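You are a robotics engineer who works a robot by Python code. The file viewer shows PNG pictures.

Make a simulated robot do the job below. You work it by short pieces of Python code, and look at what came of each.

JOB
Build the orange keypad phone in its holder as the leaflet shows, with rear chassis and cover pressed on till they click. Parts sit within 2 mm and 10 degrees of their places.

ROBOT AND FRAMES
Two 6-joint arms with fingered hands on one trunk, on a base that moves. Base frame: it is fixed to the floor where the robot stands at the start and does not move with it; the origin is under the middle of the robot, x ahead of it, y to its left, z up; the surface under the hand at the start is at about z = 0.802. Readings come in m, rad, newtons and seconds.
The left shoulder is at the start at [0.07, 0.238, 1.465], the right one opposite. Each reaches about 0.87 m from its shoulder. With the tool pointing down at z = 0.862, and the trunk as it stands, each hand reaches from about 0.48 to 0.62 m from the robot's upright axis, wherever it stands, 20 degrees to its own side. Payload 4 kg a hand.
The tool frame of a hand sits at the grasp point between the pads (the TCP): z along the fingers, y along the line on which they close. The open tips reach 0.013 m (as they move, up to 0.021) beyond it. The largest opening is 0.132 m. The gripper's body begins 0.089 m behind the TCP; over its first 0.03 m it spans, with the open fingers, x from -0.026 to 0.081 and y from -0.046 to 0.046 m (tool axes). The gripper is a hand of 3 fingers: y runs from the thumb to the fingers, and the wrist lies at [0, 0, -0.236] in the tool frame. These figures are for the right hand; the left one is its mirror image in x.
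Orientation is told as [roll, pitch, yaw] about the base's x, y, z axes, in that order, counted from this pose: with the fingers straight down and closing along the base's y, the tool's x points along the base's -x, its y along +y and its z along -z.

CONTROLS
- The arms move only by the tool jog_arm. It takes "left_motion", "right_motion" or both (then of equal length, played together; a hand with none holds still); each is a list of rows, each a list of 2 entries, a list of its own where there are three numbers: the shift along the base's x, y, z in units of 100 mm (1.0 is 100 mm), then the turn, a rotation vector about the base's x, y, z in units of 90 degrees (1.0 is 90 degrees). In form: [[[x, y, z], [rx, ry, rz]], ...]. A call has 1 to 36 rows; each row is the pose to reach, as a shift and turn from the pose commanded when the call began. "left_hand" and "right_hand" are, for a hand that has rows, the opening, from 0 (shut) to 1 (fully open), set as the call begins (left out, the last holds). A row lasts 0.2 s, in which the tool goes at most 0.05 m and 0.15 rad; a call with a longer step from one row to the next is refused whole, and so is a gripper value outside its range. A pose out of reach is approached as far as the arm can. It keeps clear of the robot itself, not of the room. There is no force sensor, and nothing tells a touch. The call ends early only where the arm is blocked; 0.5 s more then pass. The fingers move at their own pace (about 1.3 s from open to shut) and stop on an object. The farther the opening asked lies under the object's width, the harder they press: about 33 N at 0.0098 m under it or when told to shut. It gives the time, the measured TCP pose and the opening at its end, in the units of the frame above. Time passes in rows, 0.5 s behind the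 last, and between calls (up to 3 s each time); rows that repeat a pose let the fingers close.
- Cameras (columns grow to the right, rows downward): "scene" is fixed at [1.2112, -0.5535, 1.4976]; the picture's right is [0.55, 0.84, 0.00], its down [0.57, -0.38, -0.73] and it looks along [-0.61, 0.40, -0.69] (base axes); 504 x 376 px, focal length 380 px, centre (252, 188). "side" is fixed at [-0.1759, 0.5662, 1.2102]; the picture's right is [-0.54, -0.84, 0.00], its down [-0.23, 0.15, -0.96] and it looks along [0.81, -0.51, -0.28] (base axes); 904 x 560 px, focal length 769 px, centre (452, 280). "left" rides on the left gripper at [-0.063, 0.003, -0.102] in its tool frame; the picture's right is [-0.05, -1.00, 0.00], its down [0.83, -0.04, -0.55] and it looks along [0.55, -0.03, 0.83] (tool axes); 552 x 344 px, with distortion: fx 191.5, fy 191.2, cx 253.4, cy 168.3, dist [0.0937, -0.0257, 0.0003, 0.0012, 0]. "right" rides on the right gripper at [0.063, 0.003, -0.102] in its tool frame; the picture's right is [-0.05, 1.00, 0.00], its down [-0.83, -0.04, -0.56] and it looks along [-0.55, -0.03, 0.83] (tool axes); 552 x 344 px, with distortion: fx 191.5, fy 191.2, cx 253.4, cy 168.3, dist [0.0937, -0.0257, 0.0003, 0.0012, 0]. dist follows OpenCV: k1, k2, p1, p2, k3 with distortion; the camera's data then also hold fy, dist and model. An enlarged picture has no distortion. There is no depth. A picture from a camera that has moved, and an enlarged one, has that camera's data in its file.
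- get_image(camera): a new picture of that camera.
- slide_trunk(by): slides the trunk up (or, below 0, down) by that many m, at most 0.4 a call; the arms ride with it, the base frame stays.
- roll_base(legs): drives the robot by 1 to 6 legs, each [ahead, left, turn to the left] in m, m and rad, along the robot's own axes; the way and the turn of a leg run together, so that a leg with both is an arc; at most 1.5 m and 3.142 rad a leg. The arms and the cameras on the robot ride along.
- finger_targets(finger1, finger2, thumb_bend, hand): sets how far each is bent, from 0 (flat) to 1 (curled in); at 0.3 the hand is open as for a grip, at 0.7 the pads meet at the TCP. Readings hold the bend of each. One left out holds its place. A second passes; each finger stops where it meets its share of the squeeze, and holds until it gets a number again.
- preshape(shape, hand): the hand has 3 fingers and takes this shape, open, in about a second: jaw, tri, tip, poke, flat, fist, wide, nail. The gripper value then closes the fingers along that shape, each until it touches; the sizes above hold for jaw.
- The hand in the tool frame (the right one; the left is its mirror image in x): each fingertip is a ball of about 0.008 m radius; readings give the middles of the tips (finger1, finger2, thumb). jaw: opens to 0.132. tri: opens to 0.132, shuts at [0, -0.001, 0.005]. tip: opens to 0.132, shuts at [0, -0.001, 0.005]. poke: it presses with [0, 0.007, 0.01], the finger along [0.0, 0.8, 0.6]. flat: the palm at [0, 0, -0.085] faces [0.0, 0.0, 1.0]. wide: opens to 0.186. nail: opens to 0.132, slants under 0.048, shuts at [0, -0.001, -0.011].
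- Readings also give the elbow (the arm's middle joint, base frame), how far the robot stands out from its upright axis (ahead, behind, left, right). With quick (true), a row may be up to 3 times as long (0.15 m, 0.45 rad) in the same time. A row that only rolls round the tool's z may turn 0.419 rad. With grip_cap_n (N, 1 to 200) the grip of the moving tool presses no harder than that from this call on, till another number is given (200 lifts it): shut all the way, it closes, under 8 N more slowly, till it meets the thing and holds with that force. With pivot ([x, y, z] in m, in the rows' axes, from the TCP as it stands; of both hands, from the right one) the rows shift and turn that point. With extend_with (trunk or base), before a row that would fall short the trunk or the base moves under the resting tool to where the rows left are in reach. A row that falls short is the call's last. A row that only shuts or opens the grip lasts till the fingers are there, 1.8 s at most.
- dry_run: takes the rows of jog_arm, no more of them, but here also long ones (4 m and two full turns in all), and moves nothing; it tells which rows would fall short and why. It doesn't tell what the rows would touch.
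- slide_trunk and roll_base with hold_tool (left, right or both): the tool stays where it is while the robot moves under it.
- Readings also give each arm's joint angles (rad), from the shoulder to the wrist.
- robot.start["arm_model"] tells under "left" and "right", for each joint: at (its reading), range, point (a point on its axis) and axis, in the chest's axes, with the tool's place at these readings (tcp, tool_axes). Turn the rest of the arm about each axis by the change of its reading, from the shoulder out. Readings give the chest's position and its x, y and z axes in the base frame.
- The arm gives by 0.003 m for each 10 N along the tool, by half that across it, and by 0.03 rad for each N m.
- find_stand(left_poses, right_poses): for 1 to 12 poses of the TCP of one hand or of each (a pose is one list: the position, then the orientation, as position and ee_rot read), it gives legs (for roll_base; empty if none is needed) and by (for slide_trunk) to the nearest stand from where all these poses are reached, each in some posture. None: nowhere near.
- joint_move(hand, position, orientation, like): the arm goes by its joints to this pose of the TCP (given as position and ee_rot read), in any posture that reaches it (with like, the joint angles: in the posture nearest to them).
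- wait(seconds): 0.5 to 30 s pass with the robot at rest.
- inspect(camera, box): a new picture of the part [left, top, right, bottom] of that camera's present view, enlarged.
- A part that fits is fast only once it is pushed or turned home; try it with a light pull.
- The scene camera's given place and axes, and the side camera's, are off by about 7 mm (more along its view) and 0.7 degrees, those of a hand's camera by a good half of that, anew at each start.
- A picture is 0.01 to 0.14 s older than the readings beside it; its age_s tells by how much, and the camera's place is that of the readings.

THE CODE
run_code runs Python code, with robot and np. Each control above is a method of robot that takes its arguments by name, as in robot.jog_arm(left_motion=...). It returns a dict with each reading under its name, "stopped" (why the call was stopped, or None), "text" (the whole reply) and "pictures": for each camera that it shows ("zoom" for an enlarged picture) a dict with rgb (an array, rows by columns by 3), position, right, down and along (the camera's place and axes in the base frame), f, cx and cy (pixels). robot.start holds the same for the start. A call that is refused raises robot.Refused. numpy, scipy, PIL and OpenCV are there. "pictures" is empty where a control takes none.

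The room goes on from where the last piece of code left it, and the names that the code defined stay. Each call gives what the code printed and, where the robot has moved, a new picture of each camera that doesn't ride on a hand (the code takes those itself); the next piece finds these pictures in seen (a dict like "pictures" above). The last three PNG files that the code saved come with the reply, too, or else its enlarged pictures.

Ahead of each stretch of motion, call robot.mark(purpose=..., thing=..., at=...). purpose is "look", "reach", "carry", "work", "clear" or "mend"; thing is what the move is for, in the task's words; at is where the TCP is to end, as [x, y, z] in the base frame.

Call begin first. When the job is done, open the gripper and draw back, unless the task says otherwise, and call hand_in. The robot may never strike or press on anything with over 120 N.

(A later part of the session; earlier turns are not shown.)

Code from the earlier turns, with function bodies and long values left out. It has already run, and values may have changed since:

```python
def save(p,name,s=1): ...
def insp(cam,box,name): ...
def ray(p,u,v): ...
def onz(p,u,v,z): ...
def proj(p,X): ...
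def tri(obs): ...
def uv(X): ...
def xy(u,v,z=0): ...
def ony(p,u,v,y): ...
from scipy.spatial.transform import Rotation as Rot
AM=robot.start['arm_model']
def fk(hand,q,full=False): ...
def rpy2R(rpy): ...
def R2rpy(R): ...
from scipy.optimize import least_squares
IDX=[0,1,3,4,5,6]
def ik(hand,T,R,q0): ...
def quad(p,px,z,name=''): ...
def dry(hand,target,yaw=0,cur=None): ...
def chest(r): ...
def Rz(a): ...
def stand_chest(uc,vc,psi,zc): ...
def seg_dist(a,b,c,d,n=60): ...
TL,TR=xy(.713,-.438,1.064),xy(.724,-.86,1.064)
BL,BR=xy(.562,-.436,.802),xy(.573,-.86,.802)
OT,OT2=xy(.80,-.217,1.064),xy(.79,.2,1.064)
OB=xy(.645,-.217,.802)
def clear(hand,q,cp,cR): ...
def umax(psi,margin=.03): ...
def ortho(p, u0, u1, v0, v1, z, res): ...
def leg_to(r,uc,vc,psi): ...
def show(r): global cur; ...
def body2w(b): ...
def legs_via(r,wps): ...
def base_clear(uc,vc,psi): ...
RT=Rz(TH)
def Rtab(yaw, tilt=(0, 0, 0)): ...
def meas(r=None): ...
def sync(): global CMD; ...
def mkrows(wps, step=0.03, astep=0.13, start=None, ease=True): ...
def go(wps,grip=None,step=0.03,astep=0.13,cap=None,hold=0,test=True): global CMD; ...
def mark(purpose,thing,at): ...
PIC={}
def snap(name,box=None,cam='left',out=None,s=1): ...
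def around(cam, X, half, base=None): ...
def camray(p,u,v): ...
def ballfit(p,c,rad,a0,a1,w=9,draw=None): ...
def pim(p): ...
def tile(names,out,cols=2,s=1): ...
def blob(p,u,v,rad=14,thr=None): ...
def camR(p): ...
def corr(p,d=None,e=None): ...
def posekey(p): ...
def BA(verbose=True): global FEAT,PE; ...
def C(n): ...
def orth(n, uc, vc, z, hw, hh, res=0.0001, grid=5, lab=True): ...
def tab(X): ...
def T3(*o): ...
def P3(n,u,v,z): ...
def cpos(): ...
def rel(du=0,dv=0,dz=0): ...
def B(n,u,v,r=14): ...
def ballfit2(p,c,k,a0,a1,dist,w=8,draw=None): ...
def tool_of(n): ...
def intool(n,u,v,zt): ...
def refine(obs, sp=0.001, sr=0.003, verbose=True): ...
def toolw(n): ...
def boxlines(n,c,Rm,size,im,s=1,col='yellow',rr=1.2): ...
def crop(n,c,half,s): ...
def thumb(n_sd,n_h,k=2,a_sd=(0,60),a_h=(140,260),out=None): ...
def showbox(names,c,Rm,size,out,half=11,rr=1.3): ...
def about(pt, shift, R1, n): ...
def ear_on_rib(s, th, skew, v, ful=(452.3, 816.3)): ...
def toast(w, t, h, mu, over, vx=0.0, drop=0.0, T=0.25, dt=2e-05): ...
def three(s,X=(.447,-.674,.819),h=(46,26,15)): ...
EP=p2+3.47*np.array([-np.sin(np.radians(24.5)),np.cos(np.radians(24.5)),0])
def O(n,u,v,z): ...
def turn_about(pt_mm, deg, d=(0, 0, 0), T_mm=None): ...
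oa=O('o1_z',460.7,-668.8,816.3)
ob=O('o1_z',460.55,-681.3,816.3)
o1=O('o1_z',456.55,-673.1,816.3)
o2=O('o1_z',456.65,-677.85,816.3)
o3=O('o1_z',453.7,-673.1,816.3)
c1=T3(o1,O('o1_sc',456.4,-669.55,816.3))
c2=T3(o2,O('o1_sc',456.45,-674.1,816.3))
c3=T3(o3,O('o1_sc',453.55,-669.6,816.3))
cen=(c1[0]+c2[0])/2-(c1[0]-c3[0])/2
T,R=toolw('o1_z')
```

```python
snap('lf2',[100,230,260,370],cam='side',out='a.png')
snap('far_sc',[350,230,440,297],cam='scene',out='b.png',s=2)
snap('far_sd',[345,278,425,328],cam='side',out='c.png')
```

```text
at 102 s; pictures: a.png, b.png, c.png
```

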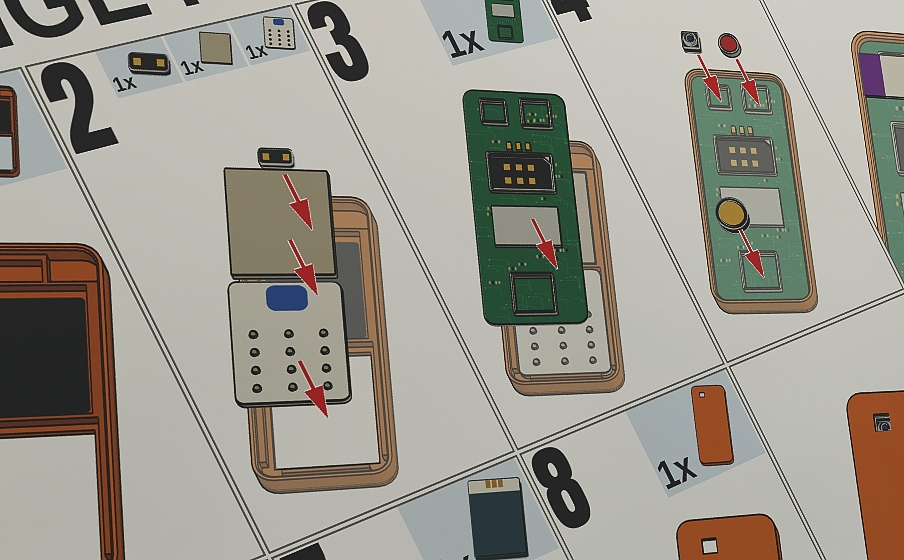

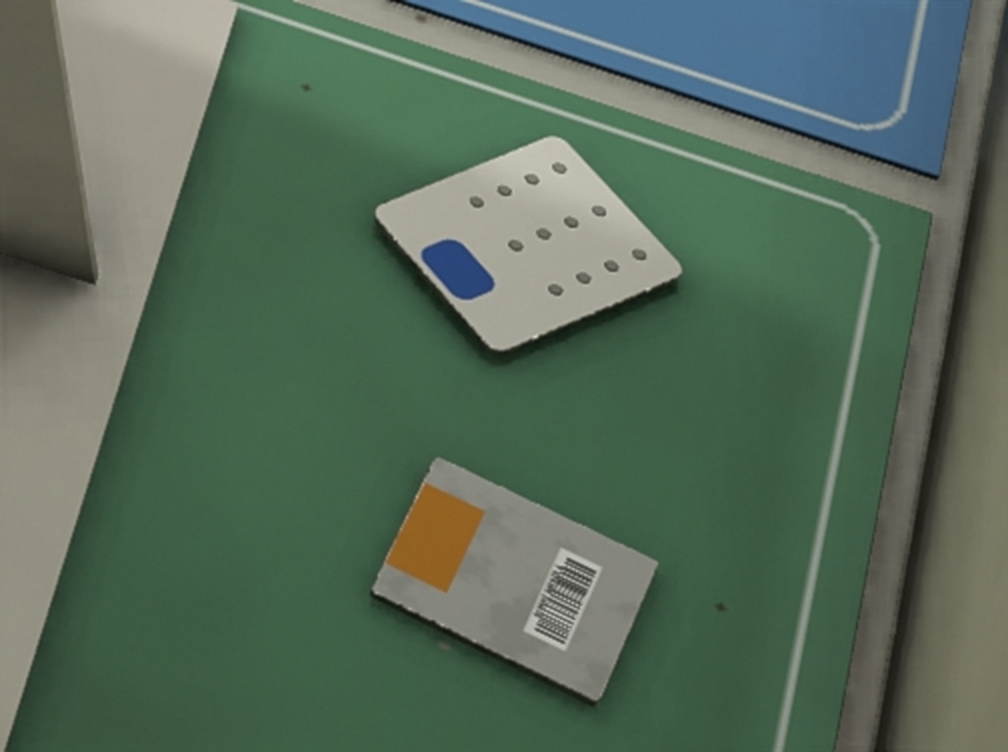

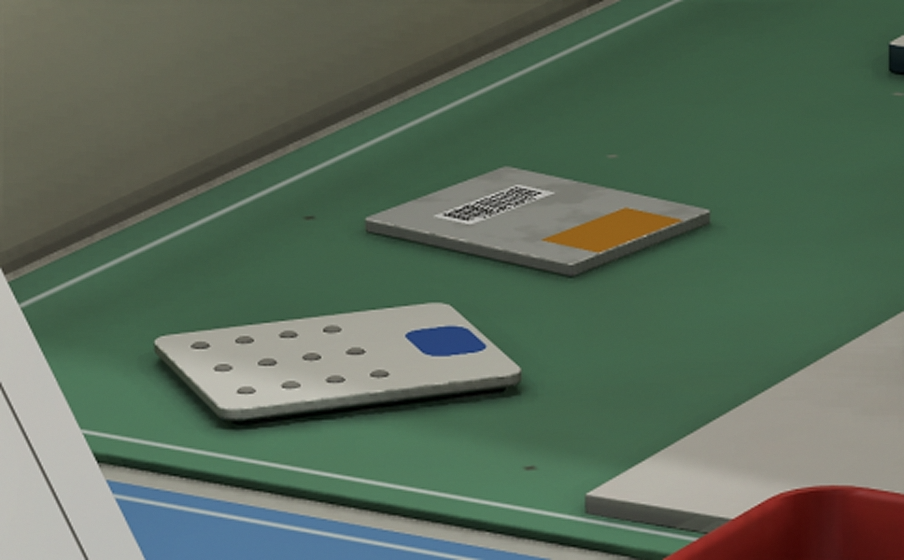

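```python
DC=[]
for a,b in [((437,458),(574,264)),((658,562),(366,217)),((600,699),(508,167)),((371,590),(711,210))]:
    x=T3(('far_sc',a[0]/2,a[1]/2),('far_sd',*b)); DC.append(x[0]); print(x)
DC=np.array(DC); print('display',DC.mean(0),'len',np.linalg.norm((DC[1]+DC[2]-DC[0]-DC[3])/2),'wid',np.linalg.norm((DC[0]+DC[1]-DC[2]-DC[3])/2),'ang',np.degrees(np.arctan2(*((DC[1]+DC[2]-DC[0]-DC[3])[[1,0]]))))
print('thick',(275-264)/PIC['far_sd']['f']*np.linalg.norm(RT@DC[0]/1000-PIC['far_sd']['position'])*1000)
KD=[]
for a,b in zip([(477,202),(559,168),(555,289),(639,254),(458,269)],[(379,374),(245,390),(332,329),(200,345),(446,341)]):
    x=T3(('far_sc',a[0]/2,a[1]/2),('far_sd',*b)); KD.append(x[0]); print(x)
KD=np.array(KD); d=(KD[0]+KD[2]-KD[1]-KD[3]); print('keypad top dir',np.degrees(np.arctan2(d[1],d[0])))
print('corners',[P3('far_sc',u/2,v/2,KD[4][2]/1000) for u,v in [(370,211),(555,132),(688,272),(497,355)]])
print('TL,TR,BL,OT',[uv(x) for x in (TL,TR,BL,OT,OT2,OB)])
print(AM['left']['range'])
snap('tl_sc',[200,120,400,376],cam='scene',out='a.png',s=2); snap('tl_sd',[400,125,620,350],cam='side',out='b.png')
```

```text
(array([ 810.79, -543.01,  804.52]), array([0.27, 0.27]))
(array([ 852.86, -548.73,  804.82]), array([0.11, 0.11]))
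(array([ 847.86, -583.43,  804.84]), array([0.5, 0.5]))
(array([ 805.78, -577.82,  804.64]), array([0.03, 0.03]))
display [ 829.3225 -563.2475  804.705 ] len 42.45539247257058 wid 35.113600641346935 ang -7.668218937488755
thick 1.747233351789307
(array([ 805.86, -478.24,  805.6 ]), array([0.02, 0.02]))
(array([ 819.29, -462.25,  805.63]), array([0.13, 0.13]))
(array([ 823.98, -493.58,  805.73]), array([0.01, 0.01]))
(array([ 837.51, -477.6 ,  805.71]), array([0.04, 0.04]))
(array([ 805.63, -496.85,  805.6 ]), array([0.11, 0.11]))
keypad top dir -130.1406200527277
corners [array([ 786.91, -489.78,  805.6 ]), array([ 816.75, -453.19,  805.6 ]), array([ 847. , -477.9,  805.6]), array([ 816.69, -514.49,  805.6 ])]
TL,TR,BL,OT [array([ 0.713, -0.438,  1.064]), array([ 0.724, -0.86 ,  1.064]), array([ 0.562, -0.436,  0.802]), array([ 0.8  , -0.217,  1.064]), array([0.79 , 0.2  , 1.064]), array([ 0.645, -0.217,  0.802])]
[[-1.15192, 2.96706], [-0.40143, 2.56563], [0.0, 0.0], [0.03491, 2.51327], [-2.86234, 2.86234], [-2.00713, 2.00713], [-3.00197, 3.00197]]
at 102 s; pictures: a.png, b.png
```

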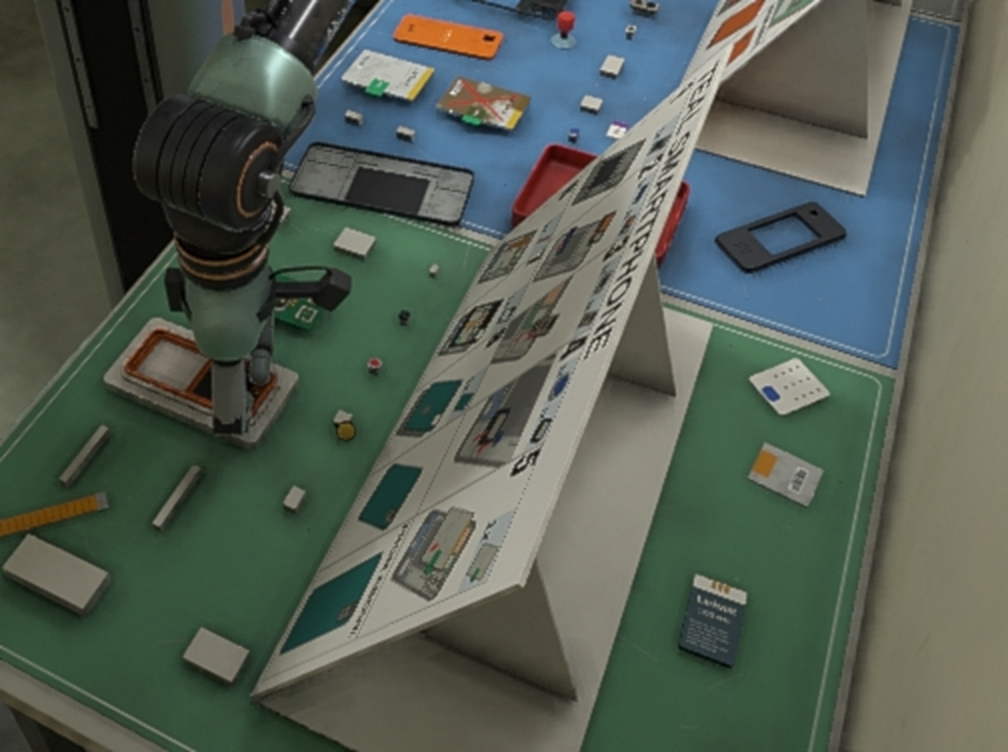

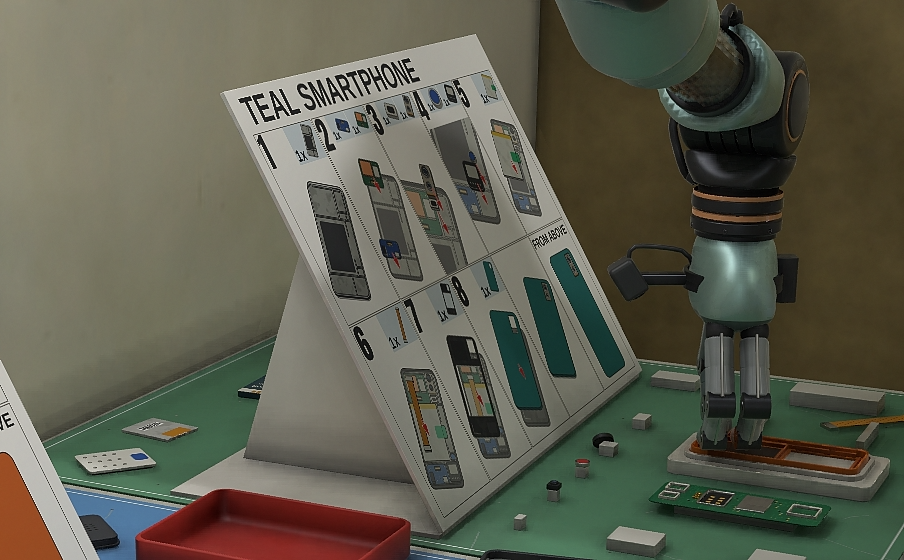

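```python
for n,a,b in [('TL',(722,60),(221,92)),('TR',(524,583),(476,35)),('BR',(253,697),(642,372)),('plate corner',(711,324),(171,491)),('fin foot',(675,395),(245,455))]:
    print(n,T3(('tl_sc',a[0]/2,a[1]/2),('tl_sd',*b)))
print('BL',P3('tl_sd',445,535,.803))
print({k:cur[k] for k in cur if k not in('text','pictures')})
print(AM['left'])
```

```text
TL (array([ 710.11, -455.97, 1062.67]), array([4.74, 4.74]))
TR (array([ 714.18, -863.13, 1066.34]), array([1.53, 1.53]))
BR (array([ 564.88, -866.14,  806.52]), array([0.59, 0.59]))
plate corner (array([ 749.24, -446.09,  804.45]), array([0.69, 0.69]))
fin foot (array([ 740.74, -530.1 ,  806.65]), array([0.29, 0.29]))
BL [ 559.91 -454.77  803.  ]
{'stopped': None, 'time': 101.6, 'left_position': [0.7304, -0.3542, 0.814], 'left_ee_rot': [0.004, -0.003, 0.95], 'left_width': 0.0087, 'left_shape': 'nail', 'left_bend': [0.72, 0.73, 0.57], 'left_fingertips': [[-0.0116, 0.0133, -0.012], [0.0128, 0.0121, -0.0109], [0.0001, -0.0143, -0.0122]], 'left_joint angles': [-0.552, 0.255, 0.0, 1.784, 0.227, -1.23, -2.669], 'left_elbow': [0.5906, -0.1039, 1.1841], 'right_position': [0.4366, -0.833, 1.0292], 'right_ee_rot': [0.0, 0.002, -1.034], 'right_width': 0.1321, 'right_shape': 'jaw', 'right_bend': [0.3, 0.3, 0.3], 'right_fingertips': [[0.0115, 0.0735, 0.0044], [-0.012, 0.0743, 0.0057], [-0.0001, -0.0756, 0.0037]], 'right_joint angles': [0.26, -0.168, 0.0, 1.723, -0.176, -1.981, -1.599], 'right_elbow': [0.2864, -0.5725, 1.1686], "left joints allow a turn about the tool's z of": [0.349, -5.585], 'trunk travel left (down, up)': [-0.91, 0.03], 'robot x, y, heading': [0.3523, -0.3236, -1.037], 'stands out': [0.522, 0.268, 0.392, 0.3], 'chest position': [0.3539, -0.323, 1.4645], 'chest axes': [[0.51, -0.8602, -0.0013], [0.8602, 0.51, -0.0005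], [0.0011, -0.0009, 1.0]]}
{'at': [0.48293, -0.07261, 0.0, 1.5043, -0.07016, -1.98584, 1.57638], 'range': [[-1.15192, 2.96706], [-0.40143, 2.56563], [0.0, 0.0], [0.03491, 2.51327], [-2.86234, 2.86234], [-2.00713, 2.00713], [-3.00197, 3.00197]], 'point': [[0.0661, 0.1677, 0.0006], [0.0661, 0.2375, 0.0006], [0.1109, 0.2305, -0.0842], [0.2418, 0.2142, -0.2681], [0.3461, 0.2116, -0.2543], [0.5421, 0.2105, -0.167], [0.5423, 0.2105, -0.222]], 'axis': [[0.0, -1.0, -0.0001], [0.8844, -0.0001, 0.4667], [0.0, 0.0, 0.0], [-0.0339, -0.9974, 0.0641], [-0.9134, 0.0049, -0.4071], [-0.0053, -1.0, 0.0], [-0.0043, 0.0001, 1.0]], 'slides': [False, False, False, False, False, False, False], 'tcp': [0.5431, 0.2105, -0.4033], 'tool_axes': [[-1.0, -0.0002, -0.0043], [-0.0002, 1.0, -0.0001], [0.0043, -0.0001, -1.0]]}
at 102 s; pictures: none, as the robot has not moved
```

```python
def tri_dist(P,a,b,c):
    # distance of points P to a triangle
    ab,ac=b-a,c-a; n=np.cross(ab,ac); n=n/np.linalg.norm(n); d=(P-a)@n; Q=P-d[:,None]*n
    ins=np.ones(len(P),bool)
    best=np.full(len(P),9.)
    for p,q in ((a,b),(b,c),(c,a)):
        e=q-p; ins&=(np.cross(e,Q-p)@n>=0); t=np.clip((P-p)@e/(e@e),0,1); best=np.minimum(best,np.linalg.norm(P-p-t[:,None]*e,axis=1))
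    return np.where(ins,np.abs(d),best)
A=np.array
tTL,tTR,tBR,tBL=A([.713,-.450,1.065]),A([.716,-.865,1.066]),A([.565,-.866,.803]),A([.560,-.450,.803])
oTL,oTR,oBR,oBL=A([.79,.2,1.065]),A([.795,-.225,1.065]),A([.64,-.225,.803]),A([.635,.2,.803])
TRIS=[(tTL,tTR,tBR),(tTL,tBR,tBL),(oTL,oTR,oBR),(oTL,oBR,oBL)]
for v in (-.53,-.785): TRIS.append((A([.60,v,.803]),A([.742,v,.803]),A([.68,v,1.0])))
for v in (-.15,.12): TRIS.append((A([.68,v,.803]),A([.822,v,.803]),A([.76,v,1.0])))
WALL=.905
def spheres(q,chest,span=.07,load=0.):
    cp,cR=chest; T,Rt,P=fk('left',q,True); P=[RT.T@(cp+cR@p) for p in P]; T=RT.T@(cp+cR@T); Rt=RT.T@cR@Rt
    S=[];r=[]
    def seg(a,b,ra,rb,n):
        for t in np.linspace(0,1,n): S.append(a+(b-a)*t); r.append(ra+(rb-ra)*t)
    seg(P[1],P[3],.06,.055,5); seg(P[3],P[4],.055,.048,4); seg(P[4],P[5],.042,.042,10); seg(P[5],P[5],.05,.05,1)
    w=lambda x,y,z:T+Rt@A([x,y,z])
    seg(P[5],w(0,0,-.11),.042,.042,5); seg(w(-.068,0,-.108),w(-.068,0,-.108),.022,.022,1)
    for x,s in ((-.012,1),(.012,1),(0,-1)):
        seg(w(x,s*.03,-.085),w(x,s*span,-.045),.013,.012,3); seg(w(x,s*span,-.045),w(x,s*(span-.04),-.011),.012,.009,3)
    if load: S.append(T); r.append(load)
    return A(S),A(r),T,Rt
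def gaps(q,chest,**k):
    S,r,T,Rt=spheres(q,chest,**k)
    d=np.min([tri_dist(S,*t) for t in TRIS],0)-.003
    return np.minimum(d,WALL-S[:,0])-r,T,Rt
def chest_now(): return A(cur['chest position']),A(cur['chest axes']).T
def ikt(p,R,q0,chest):
    cp,cR=chest; return ik('left',cR.T@(RT@A(p,float)-cp),cR.T@R,q0)
ch=chest_now(); q0=A(cur['left_joint angles'])
print(gaps(q0,ch)[1],cpos())
for name,p,yaw in [('disp',(.8293,-.5633,.7995),-187.7),('keyp',(.8169,-.4838,.7995),-310.1),('batt',(.808,-.695,.80),-180)]:
    for du,dz in [(0,0),(0,-.02),(0,.02),(.02,0),(.02,.025),(.035,.025)]:
        c=(ch[0]+RT@A([du,0,dz]),ch[1]); q,e=ikt(p,Rtab(yaw),[-.3,.8,0,.8,.5,-1.2,0 if yaw>-250 else -2],c); g=gaps(q,c)[0]
        print(name,du,dz,'err %.4f'%e,np.round(q,2),'gap %.3f'%g.min(),g.argmin())
print('wall check',P3('far_sc',940/2,480/2,.8),P3('far_sc',900/2,680/2,.8),P3('far_sc',915/2,480/2,.8))
```

```text
[ 0.4498 -0.6736  0.8148] [ 0.4476 -0.6782  0.8122]
disp 0 0 err 0.0000 [-0.36  0.86  0.    0.62  1.48 -0.79 -1.19] gap 0.023 14
disp 0 -0.02 err 0.0000 [-0.5   0.93  0.    0.78  1.53 -0.78 -1.07] gap 0.026 19
disp 0 0.02 err 0.0000 [-0.11  0.8   0.    0.28  1.45 -0.8  -1.42] gap 0.017 14
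disp 0.02 0 err 0.0000 [-0.48  0.87  0.    0.79  1.45 -0.75 -1.04] gap 0.026 19
disp 0.02 0.025 err 0.0000 [-0.3   0.8   0.    0.56  1.42 -0.76 -1.2 ] gap 0.025 14
disp 0.035 0.025 err 0.0000 [-0.4   0.8   0.    0.71  1.39 -0.74 -1.08] gap 0.026 19
keyp 0 0 err 0.0229 [-0.75  0.9   0.    0.96  1.44 -0.58 -3.  ] gap 0.010 15
keyp 0 -0.02 err 0.0184 [-0.85  0.96  0.    1.03  1.53 -0.56 -3.  ] gap 0.016 15
keyp 0 0.02 err 0.0284 [-0.67  0.84  0.    0.89  1.35 -0.59 -3.  ] gap 0.004 16
keyp 0.02 0 err 0.0156 [-0.79  0.9   0.    1.01  1.46 -0.57 -3.  ] gap 0.020 15
keyp 0.02 0.025 err 0.0223 [-0.68  0.82  0.    0.92  1.35 -0.58 -3.  ] gap 0.012 15
keyp 0.035 0.025 err 0.0168 [-0.71  0.82  0.    0.96  1.36 -0.57 -3.  ] gap 0.019 15
batt 0 0 err 0.0000 [ 0.04  0.78  0.    0.5   1.08 -0.92 -0.89] gap 0.000 14
batt 0 -0.02 err 0.0000 [-0.1   0.84  0.    0.7   1.12 -0.96 -0.76] gap 0.002 14
batt 0 0.02 err 0.0045 [ 0.24  0.73  0.    0.19  1.05 -0.83 -1.08] gap -0.000 14
batt 0.02 0 err 0.0000 [-0.1   0.79  0.    0.71  1.07 -0.93 -0.74] gap 0.006 14
batt 0.02 0.025 err 0.0000 [ 0.1   0.72  0.    0.4   1.04 -0.86 -0.92] gap 0.004 14
batt 0.035 0.025 err 0.0000 [-0.03  0.72  0.    0.6   1.02 -0.88 -0.79] gap 0.007 14
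wall check [ 899.2  -502.84  800.  ] [ 897.99 -551.67  800.  ] [ 894.89 -504.89  800.  ]
at 102 s; pictures: none, as the robot has not moved
```

```python
WALL=.897
from scipy.optimize import minimize
RG=A(AM['left']['range'])[IDX]
def full(x): q=np.zeros(7); q[IDX]=x; return q
def plan(Q0,chest,margin=.035,zmin=.86,wt=1.0,iters=25,**k):
    Q0=A(Q0)[:,IDX]; N=len(Q0)
    def feat(x):
        g,T,Rt=gaps(full(x),chest,**k); return g,T,Rt
    def res(X):
        Q=np.vstack([Q0[0],X.reshape(-1,6),Q0[-1]]); F=[cache(tuple(x)) for x in Q]
        T=A([f[1] for f in F]); Zs=A([f[2][:,2] for f in F]); out=[np.diff(T,axis=0).ravel()*1.0,np.diff(T,2,axis=0).ravel()*2,np.diff(Q,axis=0).ravel()*.12,np.diff(Q,2,axis=0).ravel()*.3]
        out.append((Zs[1:-1,:2]).ravel()*.03*wt)
        for i in range(1,N-1): out.append(np.maximum(0,mg-F[i][0])*8); out.append([max(0,zmin-T[i,2])*8])
        return np.concatenate(out)
    from functools import lru_cache
    cache=lru_cache(None)(lambda t:feat(A(t)))
    mg=np.minimum(margin,np.minimum(feat(Q0[0])[0],feat(Q0[-1])[0])+.004)
    lo,hi=np.tile(RG[:,0]+.06,N-2),np.tile(RG[:,1]-.06,N-2); lo[2::6]=.45
    s=least_squares(res,np.clip(Q0[1:-1].ravel(),lo+1e-3,hi-1e-3),bounds=(lo,hi),max_nfev=iters)
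    Q=A([full(x) for x in np.vstack([Q0[0],s.x.reshape(-1,6),Q0[-1]])]); return Q,s.cost
def listp(Q,chest,**k):
    for q in Q:
        g,T,Rt=gaps(q,chest,**k); print(np.round(T,3),'tilt',np.round(np.degrees(np.arcsin(Rt[:2,2]))),'yaw',round(np.degrees(np.arctan2(Rt[1,1],Rt[0,1]))-90),'q',np.round(q[IDX],2),'gap %.3f'%g.min(),g.argmin())
def seed(wps,q0,chest,n=3):
    Q=[]; q=q0
    for p,R in wps:
        q,e=ikt(p,R,q,chest); Q.append(q)
    Q=A(Q); t=np.linspace(0,len(Q)-1,(len(Q)-1)*n+1); return A([np.interp(t,np.arange(len(Q)),Q[:,j]) for j in range(7)]).T
import time; t0=time.time()
Qa=seed([((.448,-.678,.86),Rtab(-336)),((.52,-.55,.98),Rtab(-290)),((.64,-.39,1.0),Rtab(-250)),((.79,-.39,.98),Rtab(-210)),((.82,-.52,.93),Rtab(-190)),((.8293,-.5633,.86),Rtab(-187.7))],q0,ch)
Qa,c=plan(Qa,ch); print(c,time.time()-t0); listp(Qa,ch)
Qb=seed([((.448,-.678,.86),Rtab(-336)),((.52,-.66,1.0),Rtab(-290)),((.64,-.64,1.1),Rtab(-250,(0,-20,0))),((.76,-.60,1.1),Rtab(-210,(0,-20,0))),((.82,-.57,.98),Rtab(-190)),((.8293,-.5633,.86),Rtab(-187.7))],q0,ch)
Qb,c=plan(Qb,ch); print(c,time.time()-t0); listp(Qb,ch)
```

```text
0.05892389382328466 4.7583348751068115
[ 0.448 -0.678  0.86 ] tilt [0. 0.] yaw 24 q [-0.59  0.31  1.95  0.26 -1.35 -2.61] gap 0.103 25
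[ 0.451 -0.63   0.878] tilt [-1.  3.] yaw 38 q [-0.73  0.41  2.06  0.34 -1.35 -2.29] gap 0.102 40
[ 0.453 -0.582  0.896] tilt [-2.  7.] yaw 51 q [-0.86  0.51  2.15  0.42 -1.36 -1.99] gap 0.097 40
[ 0.455 -0.533  0.912] tilt [-3. 14.] yaw 62 q [-0.96  0.61  2.2   0.51 -1.38 -1.75] gap 0.093 40
[ 0.457 -0.483  0.924] tilt [-5. 22.] yaw 72 q [-1.04  0.7   2.2   0.63 -1.41 -1.56] gap 0.089 40
[ 0.462 -0.433  0.931] tilt [-10.  32.] yaw 84 q [-1.08  0.76  2.13  0.81 -1.43 -1.43] gap 0.080 40
[ 0.47  -0.384  0.93 ] tilt [-19.  40.] yaw -258 q [-1.09  0.81  1.95  1.07 -1.42 -1.35] gap 0.079 40
[ 0.489 -0.338  0.922] tilt [-34.  38.] yaw -232 q [-1.09  0.82  1.63  1.42 -1.37 -1.31] gap 0.020 19
[ 0.53  -0.304  0.905] tilt [-50.  18.] yaw -196 q [-1.08  0.79  1.17  1.88 -1.31 -1.3 ] gap 0.021 19
[ 0.587 -0.301  0.891] tilt [-46.   5.] yaw -175 q [-1.09  0.8   0.95  2.15 -1.23 -1.3 ] gap 0.050 19
[ 0.645 -0.318  0.878] tilt [-36.   2.] yaw -169 q [-1.09  0.85  0.9   2.25 -1.11 -1.29] gap 0.040 40
[ 0.698 -0.349  0.868] tilt [-26.   4.] yaw -172 q [-1.08  0.92  0.92  2.23 -0.97 -1.27] gap 0.043 40
[ 0.743 -0.392  0.861] tilt [-18.   6.] yaw -179 q [-1.05  1.    0.97  2.13 -0.85 -1.23] gap 0.031 19
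[ 0.776 -0.445  0.859] tilt [-11.   6.] yaw -185 q [-0.99  1.06  1.02  1.99 -0.77 -1.15] gap 0.024 19
[ 0.804 -0.504  0.859] tilt [-5.  4.] yaw -188 q [-0.9   1.09  1.04  1.83 -0.72 -1.05] gap 0.021 19
[ 0.829 -0.563  0.86 ] tilt [0. 0.] yaw -188 q [-0.76  1.08  1.02  1.68 -0.7  -0.94] gap 0.018 19
0.2230107811001411 8.802550077438354
[ 0.448 -0.678  0.86 ] tilt [0. 0.] yaw 24 q [-0.59  0.31  1.95  0.26 -1.35 -2.61] gap 0.103 25
[ 0.465 -0.693  0.898] tilt [-0. -2.] yaw 23 q [-0.62  0.46  2.06  0.37 -1.36 -2.52] gap 0.106 25
[ 0.482 -0.708  0.935] tilt [ 1. -4.] yaw 21 q [-0.64  0.64  2.16  0.47 -1.37 -2.43] gap 0.111 25
[ 0.499 -0.722  0.972] tilt [ 3. -5.] yaw 18 q [-0.64  0.83  2.24  0.55 -1.38 -2.33] gap 0.118 25
[ 0.517 -0.734  1.005] tilt [ 6. -5.] yaw 15 q [-0.64  1.03  2.3   0.63 -1.39 -2.23] gap 0.125 25
[ 0.539 -0.746  1.034] tilt [10. -5.] yaw 15 q [-0.63  1.22  2.33  0.7  -1.39 -2.11] gap 0.128 31
[ 0.566 -0.755  1.057] tilt [15. -3.] yaw 18 q [-0.62  1.4   2.32  0.78 -1.39 -1.97] gap 0.115 43
[ 0.604 -0.76   1.069] tilt [20.  0.] yaw 27 q [-0.61  1.53  2.25  0.88 -1.39 -1.8 ] gap 0.086 43
[ 0.658 -0.758  1.066] tilt [22.  7.] yaw 48 q [-0.62  1.59  2.08  1.01 -1.36 -1.58] gap 0.031 43
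[ 0.739 -0.741  1.038] tilt [17. 14.] yaw 85 q [-0.62  1.54  1.75  1.18 -1.29 -1.29] gap -0.008 31
[ 0.809 -0.709  1.   ] tilt [ 6. 14.] yaw -225 q [-0.58  1.42  1.37  1.38 -1.19 -0.93] gap 0.031 27
[ 0.829 -0.68   0.962] tilt [ 1. 10.] yaw -200 q [-0.59  1.32  1.2   1.48 -1.08 -0.75] gap 0.022 19
[ 0.829 -0.651  0.923] tilt [1. 6.] yaw -194 q [-0.65  1.24  1.16  1.49 -0.95 -0.71] gap 0.022 19
[ 0.826 -0.623  0.895] tilt [0. 4.] yaw -191 q [-0.7   1.18  1.13  1.53 -0.85 -0.74] gap 0.022 19
[ 0.826 -0.593  0.875] tilt [0. 2.] yaw -190 q [-0.74  1.13  1.08  1.59 -0.76 -0.83] gap 0.021 19
[ 0.829 -0.563  0.86 ] tilt [0. 0.] yaw -188 q [-0.76  1.08  1.02  1.68 -0.7  -0.94] gap 0.018 19
at 102 s; pictures: none, as the robot has not moved
```

```python
def gaps2(q,chest,**k):
    S,r,T,Rt=spheres(q,chest,**k)
    d=np.min([tri_dist(S,*t) for t in TRIS],0)-.003
    return np.r_[d-r,WALL-S[:,0]-r,S[:,2]-r-.825],T,Rt
def plan(Q0,chest,margin=.04,wt=1.0,iters=30,**k):
    from functools import lru_cache
    Q0=A(Q0)[:,IDX]; N=len(Q0); cache=lru_cache(None)(lambda t:gaps2(full(A(t)),chest,**k))
    mg=np.minimum(margin,np.minimum(cache(tuple(Q0[0]))[0],cache(tuple(Q0[-1]))[0])+.002)
    def res(X):
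        Q=np.vstack([Q0[0],X.reshape(-1,6),Q0[-1]]); F=[cache(tuple(x)) for x in Q]
        T=A([f[1] for f in F]); Zs=A([f[2][:,2] for f in F]); out=[np.diff(T,axis=0).ravel()*1.0,np.diff(T,2,axis=0).ravel()*3,np.diff(Q,axis=0).ravel()*.15,np.diff(Q,2,axis=0).ravel()*.5]
        out.append((Zs[1:-1,:2]).ravel()*.02*wt)
        for i in range(1,N-1): out.append(np.maximum(0,mg-F[i][0])*3)
        return np.concatenate(out)
    lo,hi=np.tile(RG[:,0]+.08,N-2),np.tile(RG[:,1]-.12,N-2); lo[2::6]=.45
    s=least_squares(res,np.clip(Q0[1:-1].ravel(),lo+1e-3,hi-1e-3),bounds=(lo,hi),max_nfev=iters)
    Q=A([full(x) for x in np.vstack([Q0[0],s.x.reshape(-1,6),Q0[-1]])]); return Q,s.cost
def listp(Q,chest,**k):
    for q in Q:
        g,T,Rt=gaps2(q,chest,**k); n=len(g)//3; print(np.round(T,3),'tilt',np.round(np.degrees(np.arcsin(Rt[:2,2]))),'yaw',round(np.degrees(np.arctan2(Rt[1,1],Rt[0,1]))-90),'q',np.round(q[IDX],2),'leaf %.3f(%d) wall %.3f low %.3f'%(g[:n].min(),g[:n].argmin(),g[n:2*n].min(),g[2*n:].min()))
for p in [(.713,-.6,1.11),(.65,-.6,1.11),(.8,-.6,1.11)]: print(ikt(p,Rtab(-200),A([-.6,1.5,0,2,1,-1.3,-1]),ch))
t0=time.time()
Qb=seed([((.448,-.678,.87),Rtab(-336)),((.50,-.66,1.0),Rtab(-300)),((.62,-.64,1.12),Rtab(-260)),((.76,-.60,1.13),Rtab(-220)),((.82,-.57,1.02),Rtab(-190)),((.8293,-.5633,.87),Rtab(-187.7))],q0,ch,n=5)
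Qb,c=plan(Qb,ch,span=.08); print(c,time.time()-t0); listp(Qb,ch,span=.08)
```

```text
(array([-0.6673,  1.5718,  0.    ,  1.4522,  1.7251, -1.4572, -0.5241]), np.float64(0.14426504946229818))
(array([-0.741 ,  1.5712,  0.    ,  2.2458,  1.102 , -1.5314,  0.4606]), np.float64(0.1355632489570607))
(array([-0.8466,  1.5713,  0.    ,  0.7914,  2.2759, -1.4357, -1.3414]), np.float64(0.11210086767443357))
0.02633076352723033 9.745334148406982
[ 0.448 -0.678  0.87 ] tilt [0. 0.] yaw 24 q [-0.6   0.33  1.99  0.27 -1.37 -2.59] leaf 0.108(25) wall 0.362 low 0.047
[ 0.468 -0.689  0.892] tilt [-0.  1.] yaw 28 q [-0.58  0.45  2.03  0.38 -1.43 -2.46] leaf 0.102(40) wall 0.325 low 0.069
[ 0.488 -0.699  0.916] tilt [0. 3.] yaw 31 q [-0.55  0.57  2.05  0.49 -1.49 -2.34] leaf 0.092(40) wall 0.291 low 0.091
[ 0.509 -0.709  0.94 ] tilt [1. 5.] yaw 35 q [-0.52  0.69  2.07  0.59 -1.54 -2.21] leaf 0.083(40) wall 0.260 low 0.115
[ 0.529 -0.718  0.965] tilt [3. 7.] yaw 40 q [-0.48  0.81  2.08  0.69 -1.59 -2.09] leaf 0.074(40) wall 0.232 low 0.139
[ 0.549 -0.726  0.989] tilt [5. 9.] yaw 45 q [-0.45  0.92  2.08  0.79 -1.63 -1.96] leaf 0.065(40) wall 0.209 low 0.164
[ 0.57  -0.733  1.014] tilt [ 6. 11.] yaw 50 q [-0.41  1.03  2.08  0.89 -1.67 -1.84] leaf 0.057(40) wall 0.190 low 0.189
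[ 0.592 -0.74   1.038] tilt [ 8. 13.] yaw 56 q [-0.38  1.13  2.06  0.98 -1.69 -1.72] leaf 0.047(40) wall 0.175 low 0.212
[ 0.614 -0.745  1.06 ] tilt [ 9. 15.] yaw 64 q [-0.35  1.22  2.02  1.07 -1.71 -1.6 ] leaf 0.040(40) wall 0.163 low 0.232
[ 0.636 -0.749  1.08 ] tilt [10. 17.] yaw 72 q [-0.33  1.3   1.97  1.15 -1.72 -1.48] leaf 0.039(43) wall 0.155 low 0.250
[ 0.66  -0.752  1.097] tilt [10. 20.] yaw 81 q [-0.31  1.37  1.9   1.23 -1.72 -1.36] leaf 0.037(43) wall 0.150 low 0.264
[ 0.685 -0.753  1.109] tilt [ 9. 22.] yaw -268 q [-0.31  1.43  1.82  1.3  -1.71 -1.25] leaf 0.048(43) wall 0.128 low 0.273
[ 0.709 -0.752  1.116] tilt [ 7. 23.] yaw -257 q [-0.31  1.48  1.72  1.37 -1.69 -1.15] leaf 0.051(37) wall 0.105 low 0.279
[ 0.733 -0.75   1.12 ] tilt [ 5. 24.] yaw -246 q [-0.33  1.51  1.62  1.42 -1.67 -1.04] leaf 0.039(37) wall 0.085 low 0.281
[ 0.756 -0.747  1.118] tilt [ 3. 24.] yaw -235 q [-0.35  1.54  1.53  1.47 -1.63 -0.95] leaf 0.038(37) wall 0.069 low 0.279
[ 0.776 -0.74   1.11 ] tilt [ 2. 23.] yaw -224 q [-0.39  1.55  1.44  1.52 -1.58 -0.86] leaf 0.039(31) wall 0.057 low 0.271
[ 0.793 -0.732  1.096] tilt [ 0. 22.] yaw -215 q [-0.43  1.54  1.37  1.55 -1.52 -0.78] leaf 0.039(30) wall 0.049 low 0.257
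[ 0.806 -0.721  1.077] tilt [-0. 21.] yaw -208 q [-0.48  1.53  1.31  1.57 -1.45 -0.72] leaf 0.039(28) wall 0.040 low 0.239
[ 0.814 -0.708  1.054] tilt [-1. 20.] yaw -202 q [-0.54  1.51  1.28  1.58 -1.37 -0.67] leaf 0.045(28) wall 0.030 low 0.216
[ 0.821 -0.693  1.027] tilt [-1. 18.] yaw -198 q [-0.6   1.48  1.25  1.59 -1.28 -0.64] leaf 0.057(28) wall 0.024 low 0.190
[ 0.825 -0.676  0.998] tilt [-0. 16.] yaw -196 q [-0.66  1.44  1.24  1.59 -1.18 -0.64] leaf 0.037(25) wall 0.020 low 0.163
[ 0.828 -0.656  0.968] tilt [-0. 13.] yaw -195 q [-0.71  1.39  1.22  1.59 -1.07 -0.65] leaf 0.024(25) wall 0.019 low 0.135
[ 0.828 -0.635  0.938] tilt [-0. 10.] yaw -194 q [-0.76  1.33  1.2   1.59 -0.95 -0.7 ] leaf 0.026(25) wall 0.019 low 0.108
[ 0.827 -0.612  0.912] tilt [-0.  7.] yaw -193 q [-0.8   1.27  1.17  1.62 -0.84 -0.76] leaf 0.038(25) wall 0.019 low 0.084
[ 0.827 -0.588  0.89 ] tilt [-0.  3.] yaw -191 q [-0.82  1.2   1.13  1.67 -0.75 -0.84] leaf 0.049(25) wall 0.018 low 0.064
[ 0.829 -0.563  0.87 ] tilt [0. 0.] yaw -188 q [-0.83  1.13  1.07  1.74 -0.67 -0.92] leaf 0.051(25) wall 0.018 low 0.047
at 102 s; pictures: none, as the robot has not moved
```

```python
RG0=RG.copy(); RG[1,1]=1.30+.12
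t0=time.time()
Qb2,c=plan(Qb,ch,span=.08,iters=40); print(c,time.time()-t0); listp(Qb2,ch,span=.08)
Qa=seed([((.448,-.678,.87),Rtab(-336)),((.48,-.50,.95),Rtab(-290,(20,0,0))),((.56,-.34,.95),Rtab(-240,(25,25,0))),((.68,-.33,.92),Rtab(-200,(10,25,0))),((.79,-.45,.89),Rtab(-190,(5,8,0))),((.8293,-.5633,.87),Rtab(-187.7))],q0,ch,n=5)
Qa,c=plan(Qa,ch,span=.08,iters=40); print(c,time.time()-t0); listp(Qa,ch,span=.08)
```

```text
0.02763021334977024 12.92215633392334
[ 0.448 -0.678  0.87 ] tilt [0. 0.] yaw 24 q [-0.6   0.33  1.99  0.27 -1.37 -2.59] leaf 0.108(25) wall 0.362 low 0.047
[ 0.468 -0.691  0.892] tilt [1. 2.] yaw 28 q [-0.56  0.43  2.02  0.36 -1.46 -2.47] leaf 0.102(40) wall 0.331 low 0.068
[ 0.488 -0.704  0.915] tilt [2. 4.] yaw 33 q [-0.52  0.53  2.04  0.45 -1.54 -2.34] leaf 0.092(40) wall 0.302 low 0.091
[ 0.508 -0.716  0.939] tilt [3. 6.] yaw 37 q [-0.47  0.63  2.05  0.53 -1.62 -2.22] leaf 0.082(40) wall 0.276 low 0.114
[ 0.529 -0.728  0.964] tilt [4. 8.] yaw 42 q [-0.41  0.72  2.06  0.62 -1.69 -2.09] leaf 0.073(40) wall 0.253 low 0.139
[ 0.549 -0.738  0.989] tilt [ 6. 10.] yaw 48 q [-0.36  0.81  2.05  0.7  -1.75 -1.97] leaf 0.064(40) wall 0.232 low 0.164
[ 0.57  -0.747  1.014] tilt [ 8. 12.] yaw 54 q [-0.31  0.89  2.03  0.78 -1.81 -1.85] leaf 0.055(40) wall 0.215 low 0.188
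[ 0.592 -0.756  1.038] tilt [ 9. 14.] yaw 61 q [-0.26  0.97  2.01  0.85 -1.85 -1.73] leaf 0.046(40) wall 0.200 low 0.210
[ 0.614 -0.763  1.06 ] tilt [10. 16.] yaw 69 q [-0.21  1.04  1.97  0.92 -1.89 -1.61] leaf 0.040(40) wall 0.188 low 0.230
[ 0.638 -0.768  1.08 ] tilt [10. 17.] yaw 77 q [-0.16  1.1   1.91  0.99 -1.91 -1.49] leaf 0.038(43) wall 0.178 low 0.248
[ 0.662 -0.772  1.097] tilt [10. 19.] yaw 87 q [-0.12  1.16  1.83  1.05 -1.93 -1.38] leaf 0.038(43) wall 0.151 low 0.263
[ 0.687 -0.774  1.109] tilt [ 8. 21.] yaw -263 q [-0.09  1.2   1.74  1.1  -1.93 -1.27] leaf 0.050(43) wall 0.126 low 0.273
[ 0.712 -0.774  1.116] tilt [ 6. 22.] yaw -252 q [-0.07  1.24  1.65  1.15 -1.91 -1.16] leaf 0.048(37) wall 0.103 low 0.279
[ 0.737 -0.771  1.119] tilt [ 4. 22.] yaw -241 q [-0.06  1.27  1.54  1.19 -1.89 -1.06] leaf 0.038(37) wall 0.084 low 0.281
[ 0.759 -0.767  1.115] tilt [ 2. 22.] yaw -230 q [-0.06  1.29  1.45  1.22 -1.85 -0.96] leaf 0.038(37) wall 0.068 low 0.277
[ 0.779 -0.76   1.105] tilt [-0. 21.] yaw -220 q [-0.08  1.3   1.36  1.24 -1.8  -0.87] leaf 0.038(31) wall 0.057 low 0.267
[ 0.795 -0.75   1.089] tilt [-1. 20.] yaw -211 q [-0.12  1.3   1.28  1.27 -1.73 -0.8 ] leaf 0.039(28) wall 0.047 low 0.252
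[ 0.807 -0.737  1.068] tilt [-2. 19.] yaw -205 q [-0.17  1.3   1.24  1.29 -1.65 -0.73] leaf 0.040(28) wall 0.033 low 0.231
[ 0.816 -0.722  1.044] tilt [-1. 19.] yaw -200 q [-0.25  1.3   1.21  1.31 -1.55 -0.69] leaf 0.049(28) wall 0.025 low 0.207
[ 0.822 -0.705  1.017] tilt [-1. 17.] yaw -197 q [-0.34  1.3   1.19  1.34 -1.44 -0.66] leaf 0.050(25) wall 0.021 low 0.181
[ 0.827 -0.686  0.988] tilt [-0. 16.] yaw -195 q [-0.43  1.29  1.18  1.37 -1.32 -0.65] leaf 0.031(25) wall 0.019 low 0.154
[ 0.829 -0.664  0.958] tilt [ 0. 13.] yaw -194 q [-0.53  1.27  1.17  1.41 -1.18 -0.66] leaf 0.023(25) wall 0.019 low 0.125
[ 0.828 -0.641  0.93 ] tilt [ 0. 11.] yaw -194 q [-0.62  1.24  1.15  1.46 -1.04 -0.7 ] leaf 0.029(25) wall 0.019 low 0.099
[ 0.826 -0.616  0.906] tilt [-0.  7.] yaw -193 q [-0.7   1.21  1.14  1.53 -0.91 -0.76] leaf 0.040(25) wall 0.019 low 0.078
[ 0.827 -0.59   0.886] tilt [-1.  4.] yaw -191 q [-0.78  1.18  1.11  1.63 -0.78 -0.84] leaf 0.050(25) wall 0.018 low 0.060
[ 0.829 -0.563  0.87 ] tilt [0. 0.] yaw -188 q [-0.83  1.13  1.07  1.74 -0.67 -0.92] leaf 0.051(25) wall 0.018 low 0.047
0.034743049049315106 24.555349588394165
[ 0.448 -0.678  0.87 ] tilt [0. 0.] yaw 24 q [-0.6   0.33  1.99  0.27 -1.37 -2.59] leaf 0.108(25) wall 0.362 low 0.047
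[ 0.434 -0.641  0.873] tilt [-7.  5.] yaw 28 q [-0.67  0.4   2.01  0.45 -1.38 -2.51] leaf 0.111(25) wall 0.341 low 0.045
[ 0.42  -0.604  0.878] tilt [-13.  10.] yaw 32 q [-0.73  0.46  2.01  0.62 -1.38 -2.44] leaf 0.114(40) wall 0.322 low 0.044
[ 0.406 -0.566  0.884] tilt [-19.  14.] yaw 37 q [-0.78  0.52  2.    0.79 -1.38 -2.36] leaf 0.114(40) wall 0.306 low 0.044
[ 0.395 -0.529  0.892] tilt [-26.  19.] yaw 45 q [-0.83  0.56  1.97  0.95 -1.37 -2.29] leaf 0.113(40) wall 0.294 low 0.045
[ 0.385 -0.493  0.9  ] tilt [-33.  22.] yaw 55 q [-0.89  0.59  1.92  1.12 -1.36 -2.22] leaf 0.113(40) wall 0.285 low 0.044
[ 0.378 -0.459  0.907] tilt [-40.  24.] yaw 71 q [-0.94  0.61  1.85  1.27 -1.35 -2.16] leaf 0.105(19) wall 0.280 low 0.040
[ 0.374 -0.426  0.913] tilt [-47.  23.] yaw -269 q [-0.99  0.62  1.76  1.42 -1.34 -2.11] leaf 0.082(19) wall 0.278 low 0.039
[ 0.375 -0.397  0.916] tilt [-53.  20.] yaw -247 q [-1.03  0.62  1.66  1.57 -1.33 -2.07] leaf 0.059(19) wall 0.274 low 0.038
[ 0.382 -0.371  0.914] tilt [-58.  16.] yaw -230 q [-1.06  0.61  1.54  1.69 -1.32 -2.05] leaf 0.037(19) wall 0.264 low 0.039
[ 0.397 -0.35   0.909] tilt [-61.  12.] yaw -218 q [-1.07  0.61  1.42  1.8  -1.32 -2.04] leaf 0.032(19) wall 0.243 low 0.039
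[ 0.422 -0.336  0.903] tilt [-61.   9.] yaw -212 q [-1.07  0.62  1.31  1.89 -1.32 -2.05] leaf 0.036(19) wall 0.218 low 0.039
[ 0.455 -0.327  0.897] tilt [-59.   8.] yaw -211 q [-1.07  0.66  1.22  1.94 -1.3  -2.06] leaf 0.040(19) wall 0.190 low 0.039
[ 0.493 -0.321  0.892] tilt [-55.   8.] yaw -213 q [-1.07  0.71  1.16  1.98 -1.28 -2.08] leaf 0.041(19) wall 0.161 low 0.040
[ 0.535 -0.319  0.886] tilt [-50.  10.] yaw -216 q [-1.07  0.77  1.11  2.   -1.24 -2.09] leaf 0.040(19) wall 0.132 low 0.041
[ 0.578 -0.319  0.881] tilt [-44.  12.] yaw -220 q [-1.07  0.82  1.07  2.   -1.19 -2.09] leaf 0.037(19) wall 0.106 low 0.039
[ 0.621 -0.321  0.877] tilt [-37.  14.] yaw -223 q [-1.07  0.87  1.04  1.98 -1.13 -2.06] leaf 0.036(40) wall 0.083 low 0.039
[ 0.662 -0.324  0.874] tilt [-31.  15.] yaw -223 q [-1.07  0.92  1.02  1.96 -1.06 -1.99] leaf 0.035(34) wall 0.064 low 0.041
[ 0.698 -0.336  0.872] tilt [-25.  16.] yaw -221 q [-1.07  0.96  1.01  1.95 -0.99 -1.89] leaf 0.039(34) wall 0.049 low 0.044
[ 0.73  -0.355  0.871] tilt [-20.  15.] yaw -218 q [-1.06  1.    1.01  1.94 -0.92 -1.76] leaf 0.044(28) wall 0.037 low 0.041
[ 0.758 -0.381  0.87 ] tilt [-15.  14.] yaw -213 q [-1.05  1.04  1.02  1.92 -0.86 -1.62] leaf 0.054(22) wall 0.028 low 0.039
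[ 0.781 -0.411  0.869] tilt [-11.  12.] yaw -208 q [-1.03  1.07  1.03  1.9  -0.81 -1.47] leaf 0.039(28) wall 0.022 low 0.038
[ 0.799 -0.445  0.868] tilt [-7. 10.] yaw -203 q [-1.    1.1   1.04  1.87 -0.75 -1.32] leaf 0.036(28) wall 0.019 low 0.038
[ 0.811 -0.483  0.867] tilt [-4.  7.] yaw -198 q [-0.96  1.12  1.06  1.83 -0.71 -1.18] leaf 0.053(25) wall 0.019 low 0.039
[ 0.82  -0.523  0.867] tilt [-2.  4.] yaw -193 q [-0.9   1.13  1.07  1.79 -0.69 -1.05] leaf 0.045(25) wall 0.018 low 0.042
[ 0.829 -0.563  0.87 ] tilt [0. 0.] yaw -188 q [-0.83  1.13  1.07  1.74 -0.67 -0.92] leaf 0.051(25) wall 0.018 low 0.047
at 102 s; pictures: none, as the robot has not moved
```

```python
from scipy.spatial.transform import Slerp
def poses(Q,chest):
    out=[]
    for q in Q:
        _,_,T,Rt=spheres(q,chest); out.append((T,RT@Rt))
    return out
def resample(ps,step=.04,astep=.14):
    P=A([p for p,R in ps]); Rs=Rot.from_matrix(A([R for p,R in ps]))
    d=np.maximum(np.linalg.norm(np.diff(P,axis=0),axis=1)/step,(Rs[1:]*Rs[:-1].inv()).magnitude()/astep)+1e-6
    s=np.r_[0,np.cumsum(d)]; n=int(np.ceil(s[-1])); t=np.linspace(0,s[-1],n+1)[1:]; t[-1]=s[-1]-1e-9
    Rn=Slerp(s,Rs)(t).as_matrix()
    return [(A([np.interp(x,s,P[:,j]) for j in range(3)]),Rn[i],.05) for i,x in enumerate(t)]
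PB=poses(Qb2,ch)
path=resample([(cpos()+[0,0,.012],CMD[1])]+PB[1:]+[(A([.829,-.5645,.845]),Rtab(-187.7))])
print(len(path))
rows,_=mkrows([(cpos()+[0,0,.012],None)]+path,.05,.149); print(len(rows)); print(robot.dry_run(left_motion=rows)['text'])
```

```text
27
28
every row is in reach
left fingertips at the last pose, as now bent (base frame): [[0.995, -0.08, 0.857], [1.017, -0.069, 0.857], [0.995, -0.05, 0.858]]
at 102 s; pictures: scene, side
```

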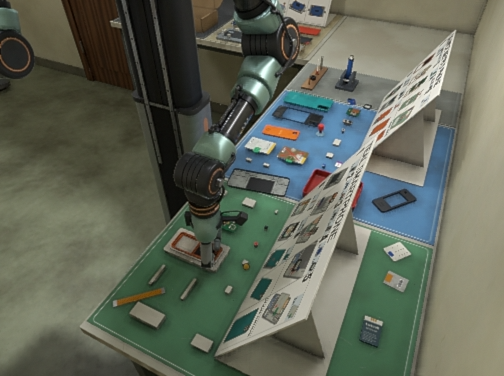

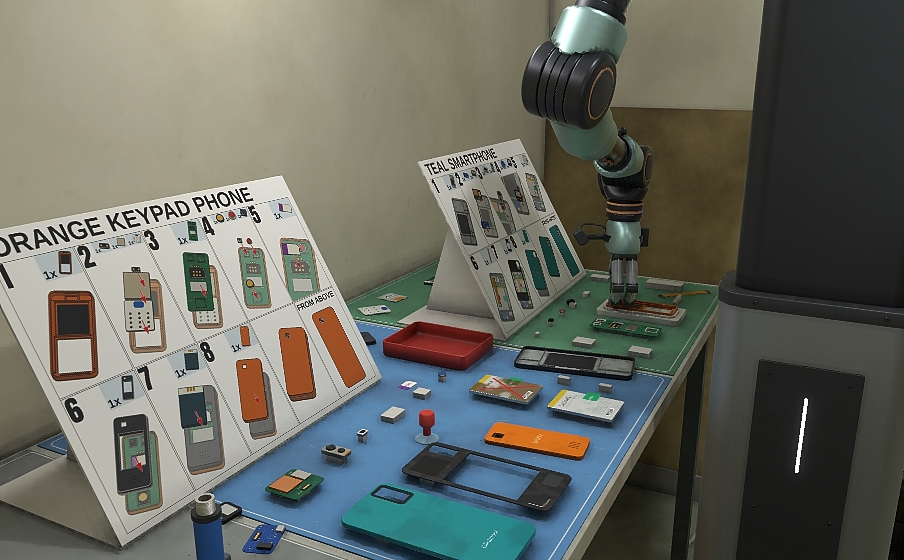

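```python
mark('clear','earpiece',cpos()+[0,0,.012])
r=go([(rel(0,0,12),None)])
mark('reach','display',(.829,-.5645,.799))
k=[i for i,w in enumerate(path) if w[0][0]>.8 and w[0][2]<1.03][0]; print(k,path[k][0])
r=go(path[:k+1],astep=.149,grip=0.30)
snap('p1_full',None,out='a.png',s=2)
snap('p1_h',around('side',(.41,-.674,.816),45),cam='side',out='b.png')
g=gaps2(A(cur['left_joint angles']),chest_now())[0]; n=len(g)//3; print(g[:n].min(),g[n:2*n].min())
```

```text
t 102.9 stopped None | base uv [ 0.1385 -0.4579] psi -90.02 chest [ 0.1402 -0.4581  1.4645]
 L uv [ 0.4485 -0.6792  0.8245] rpy [ 0.1146 -0.2865 23.9456] w 0.0087 q [-0.564, 0.269, 0.0, 1.829, 0.236, -1.26, -2.655]
 tips [[-0.0116, 0.0133, -0.012], [0.0128, 0.0121, -0.0109], [0.0001, -0.0143, -0.0122]] [0.72, 0.73, 0.57] nail
 cmd-meas mm [-0.8733  1.0199 -0.3   ] rows 1
20 [ 0.8222 -0.7052  1.0169]
t 108.3 stopped None | base uv [ 0.1385 -0.4579] psi -90.02 chest [ 0.1406 -0.4585  1.4653]
 L uv [ 0.823  -0.7027  1.0186] rpy [ -16.6731   -5.5577 -195.2681] w 0.0367 q [-0.422, 1.351, 0.0, 1.215, 1.417, -1.388, -0.639]
 tips [[-0.0117, 0.0273, -0.01], [0.0124, 0.0283, -0.0109], [0.0007, -0.0291, -0.0111]] [0.62, 0.62, 0.44] nail
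 cmd-meas mm [-0.766  -2.5285 -1.7288] rows 21
0.05152421777674602 0.02153685162217249
at 108 s; pictures: scene, side, a.png, b.png
```

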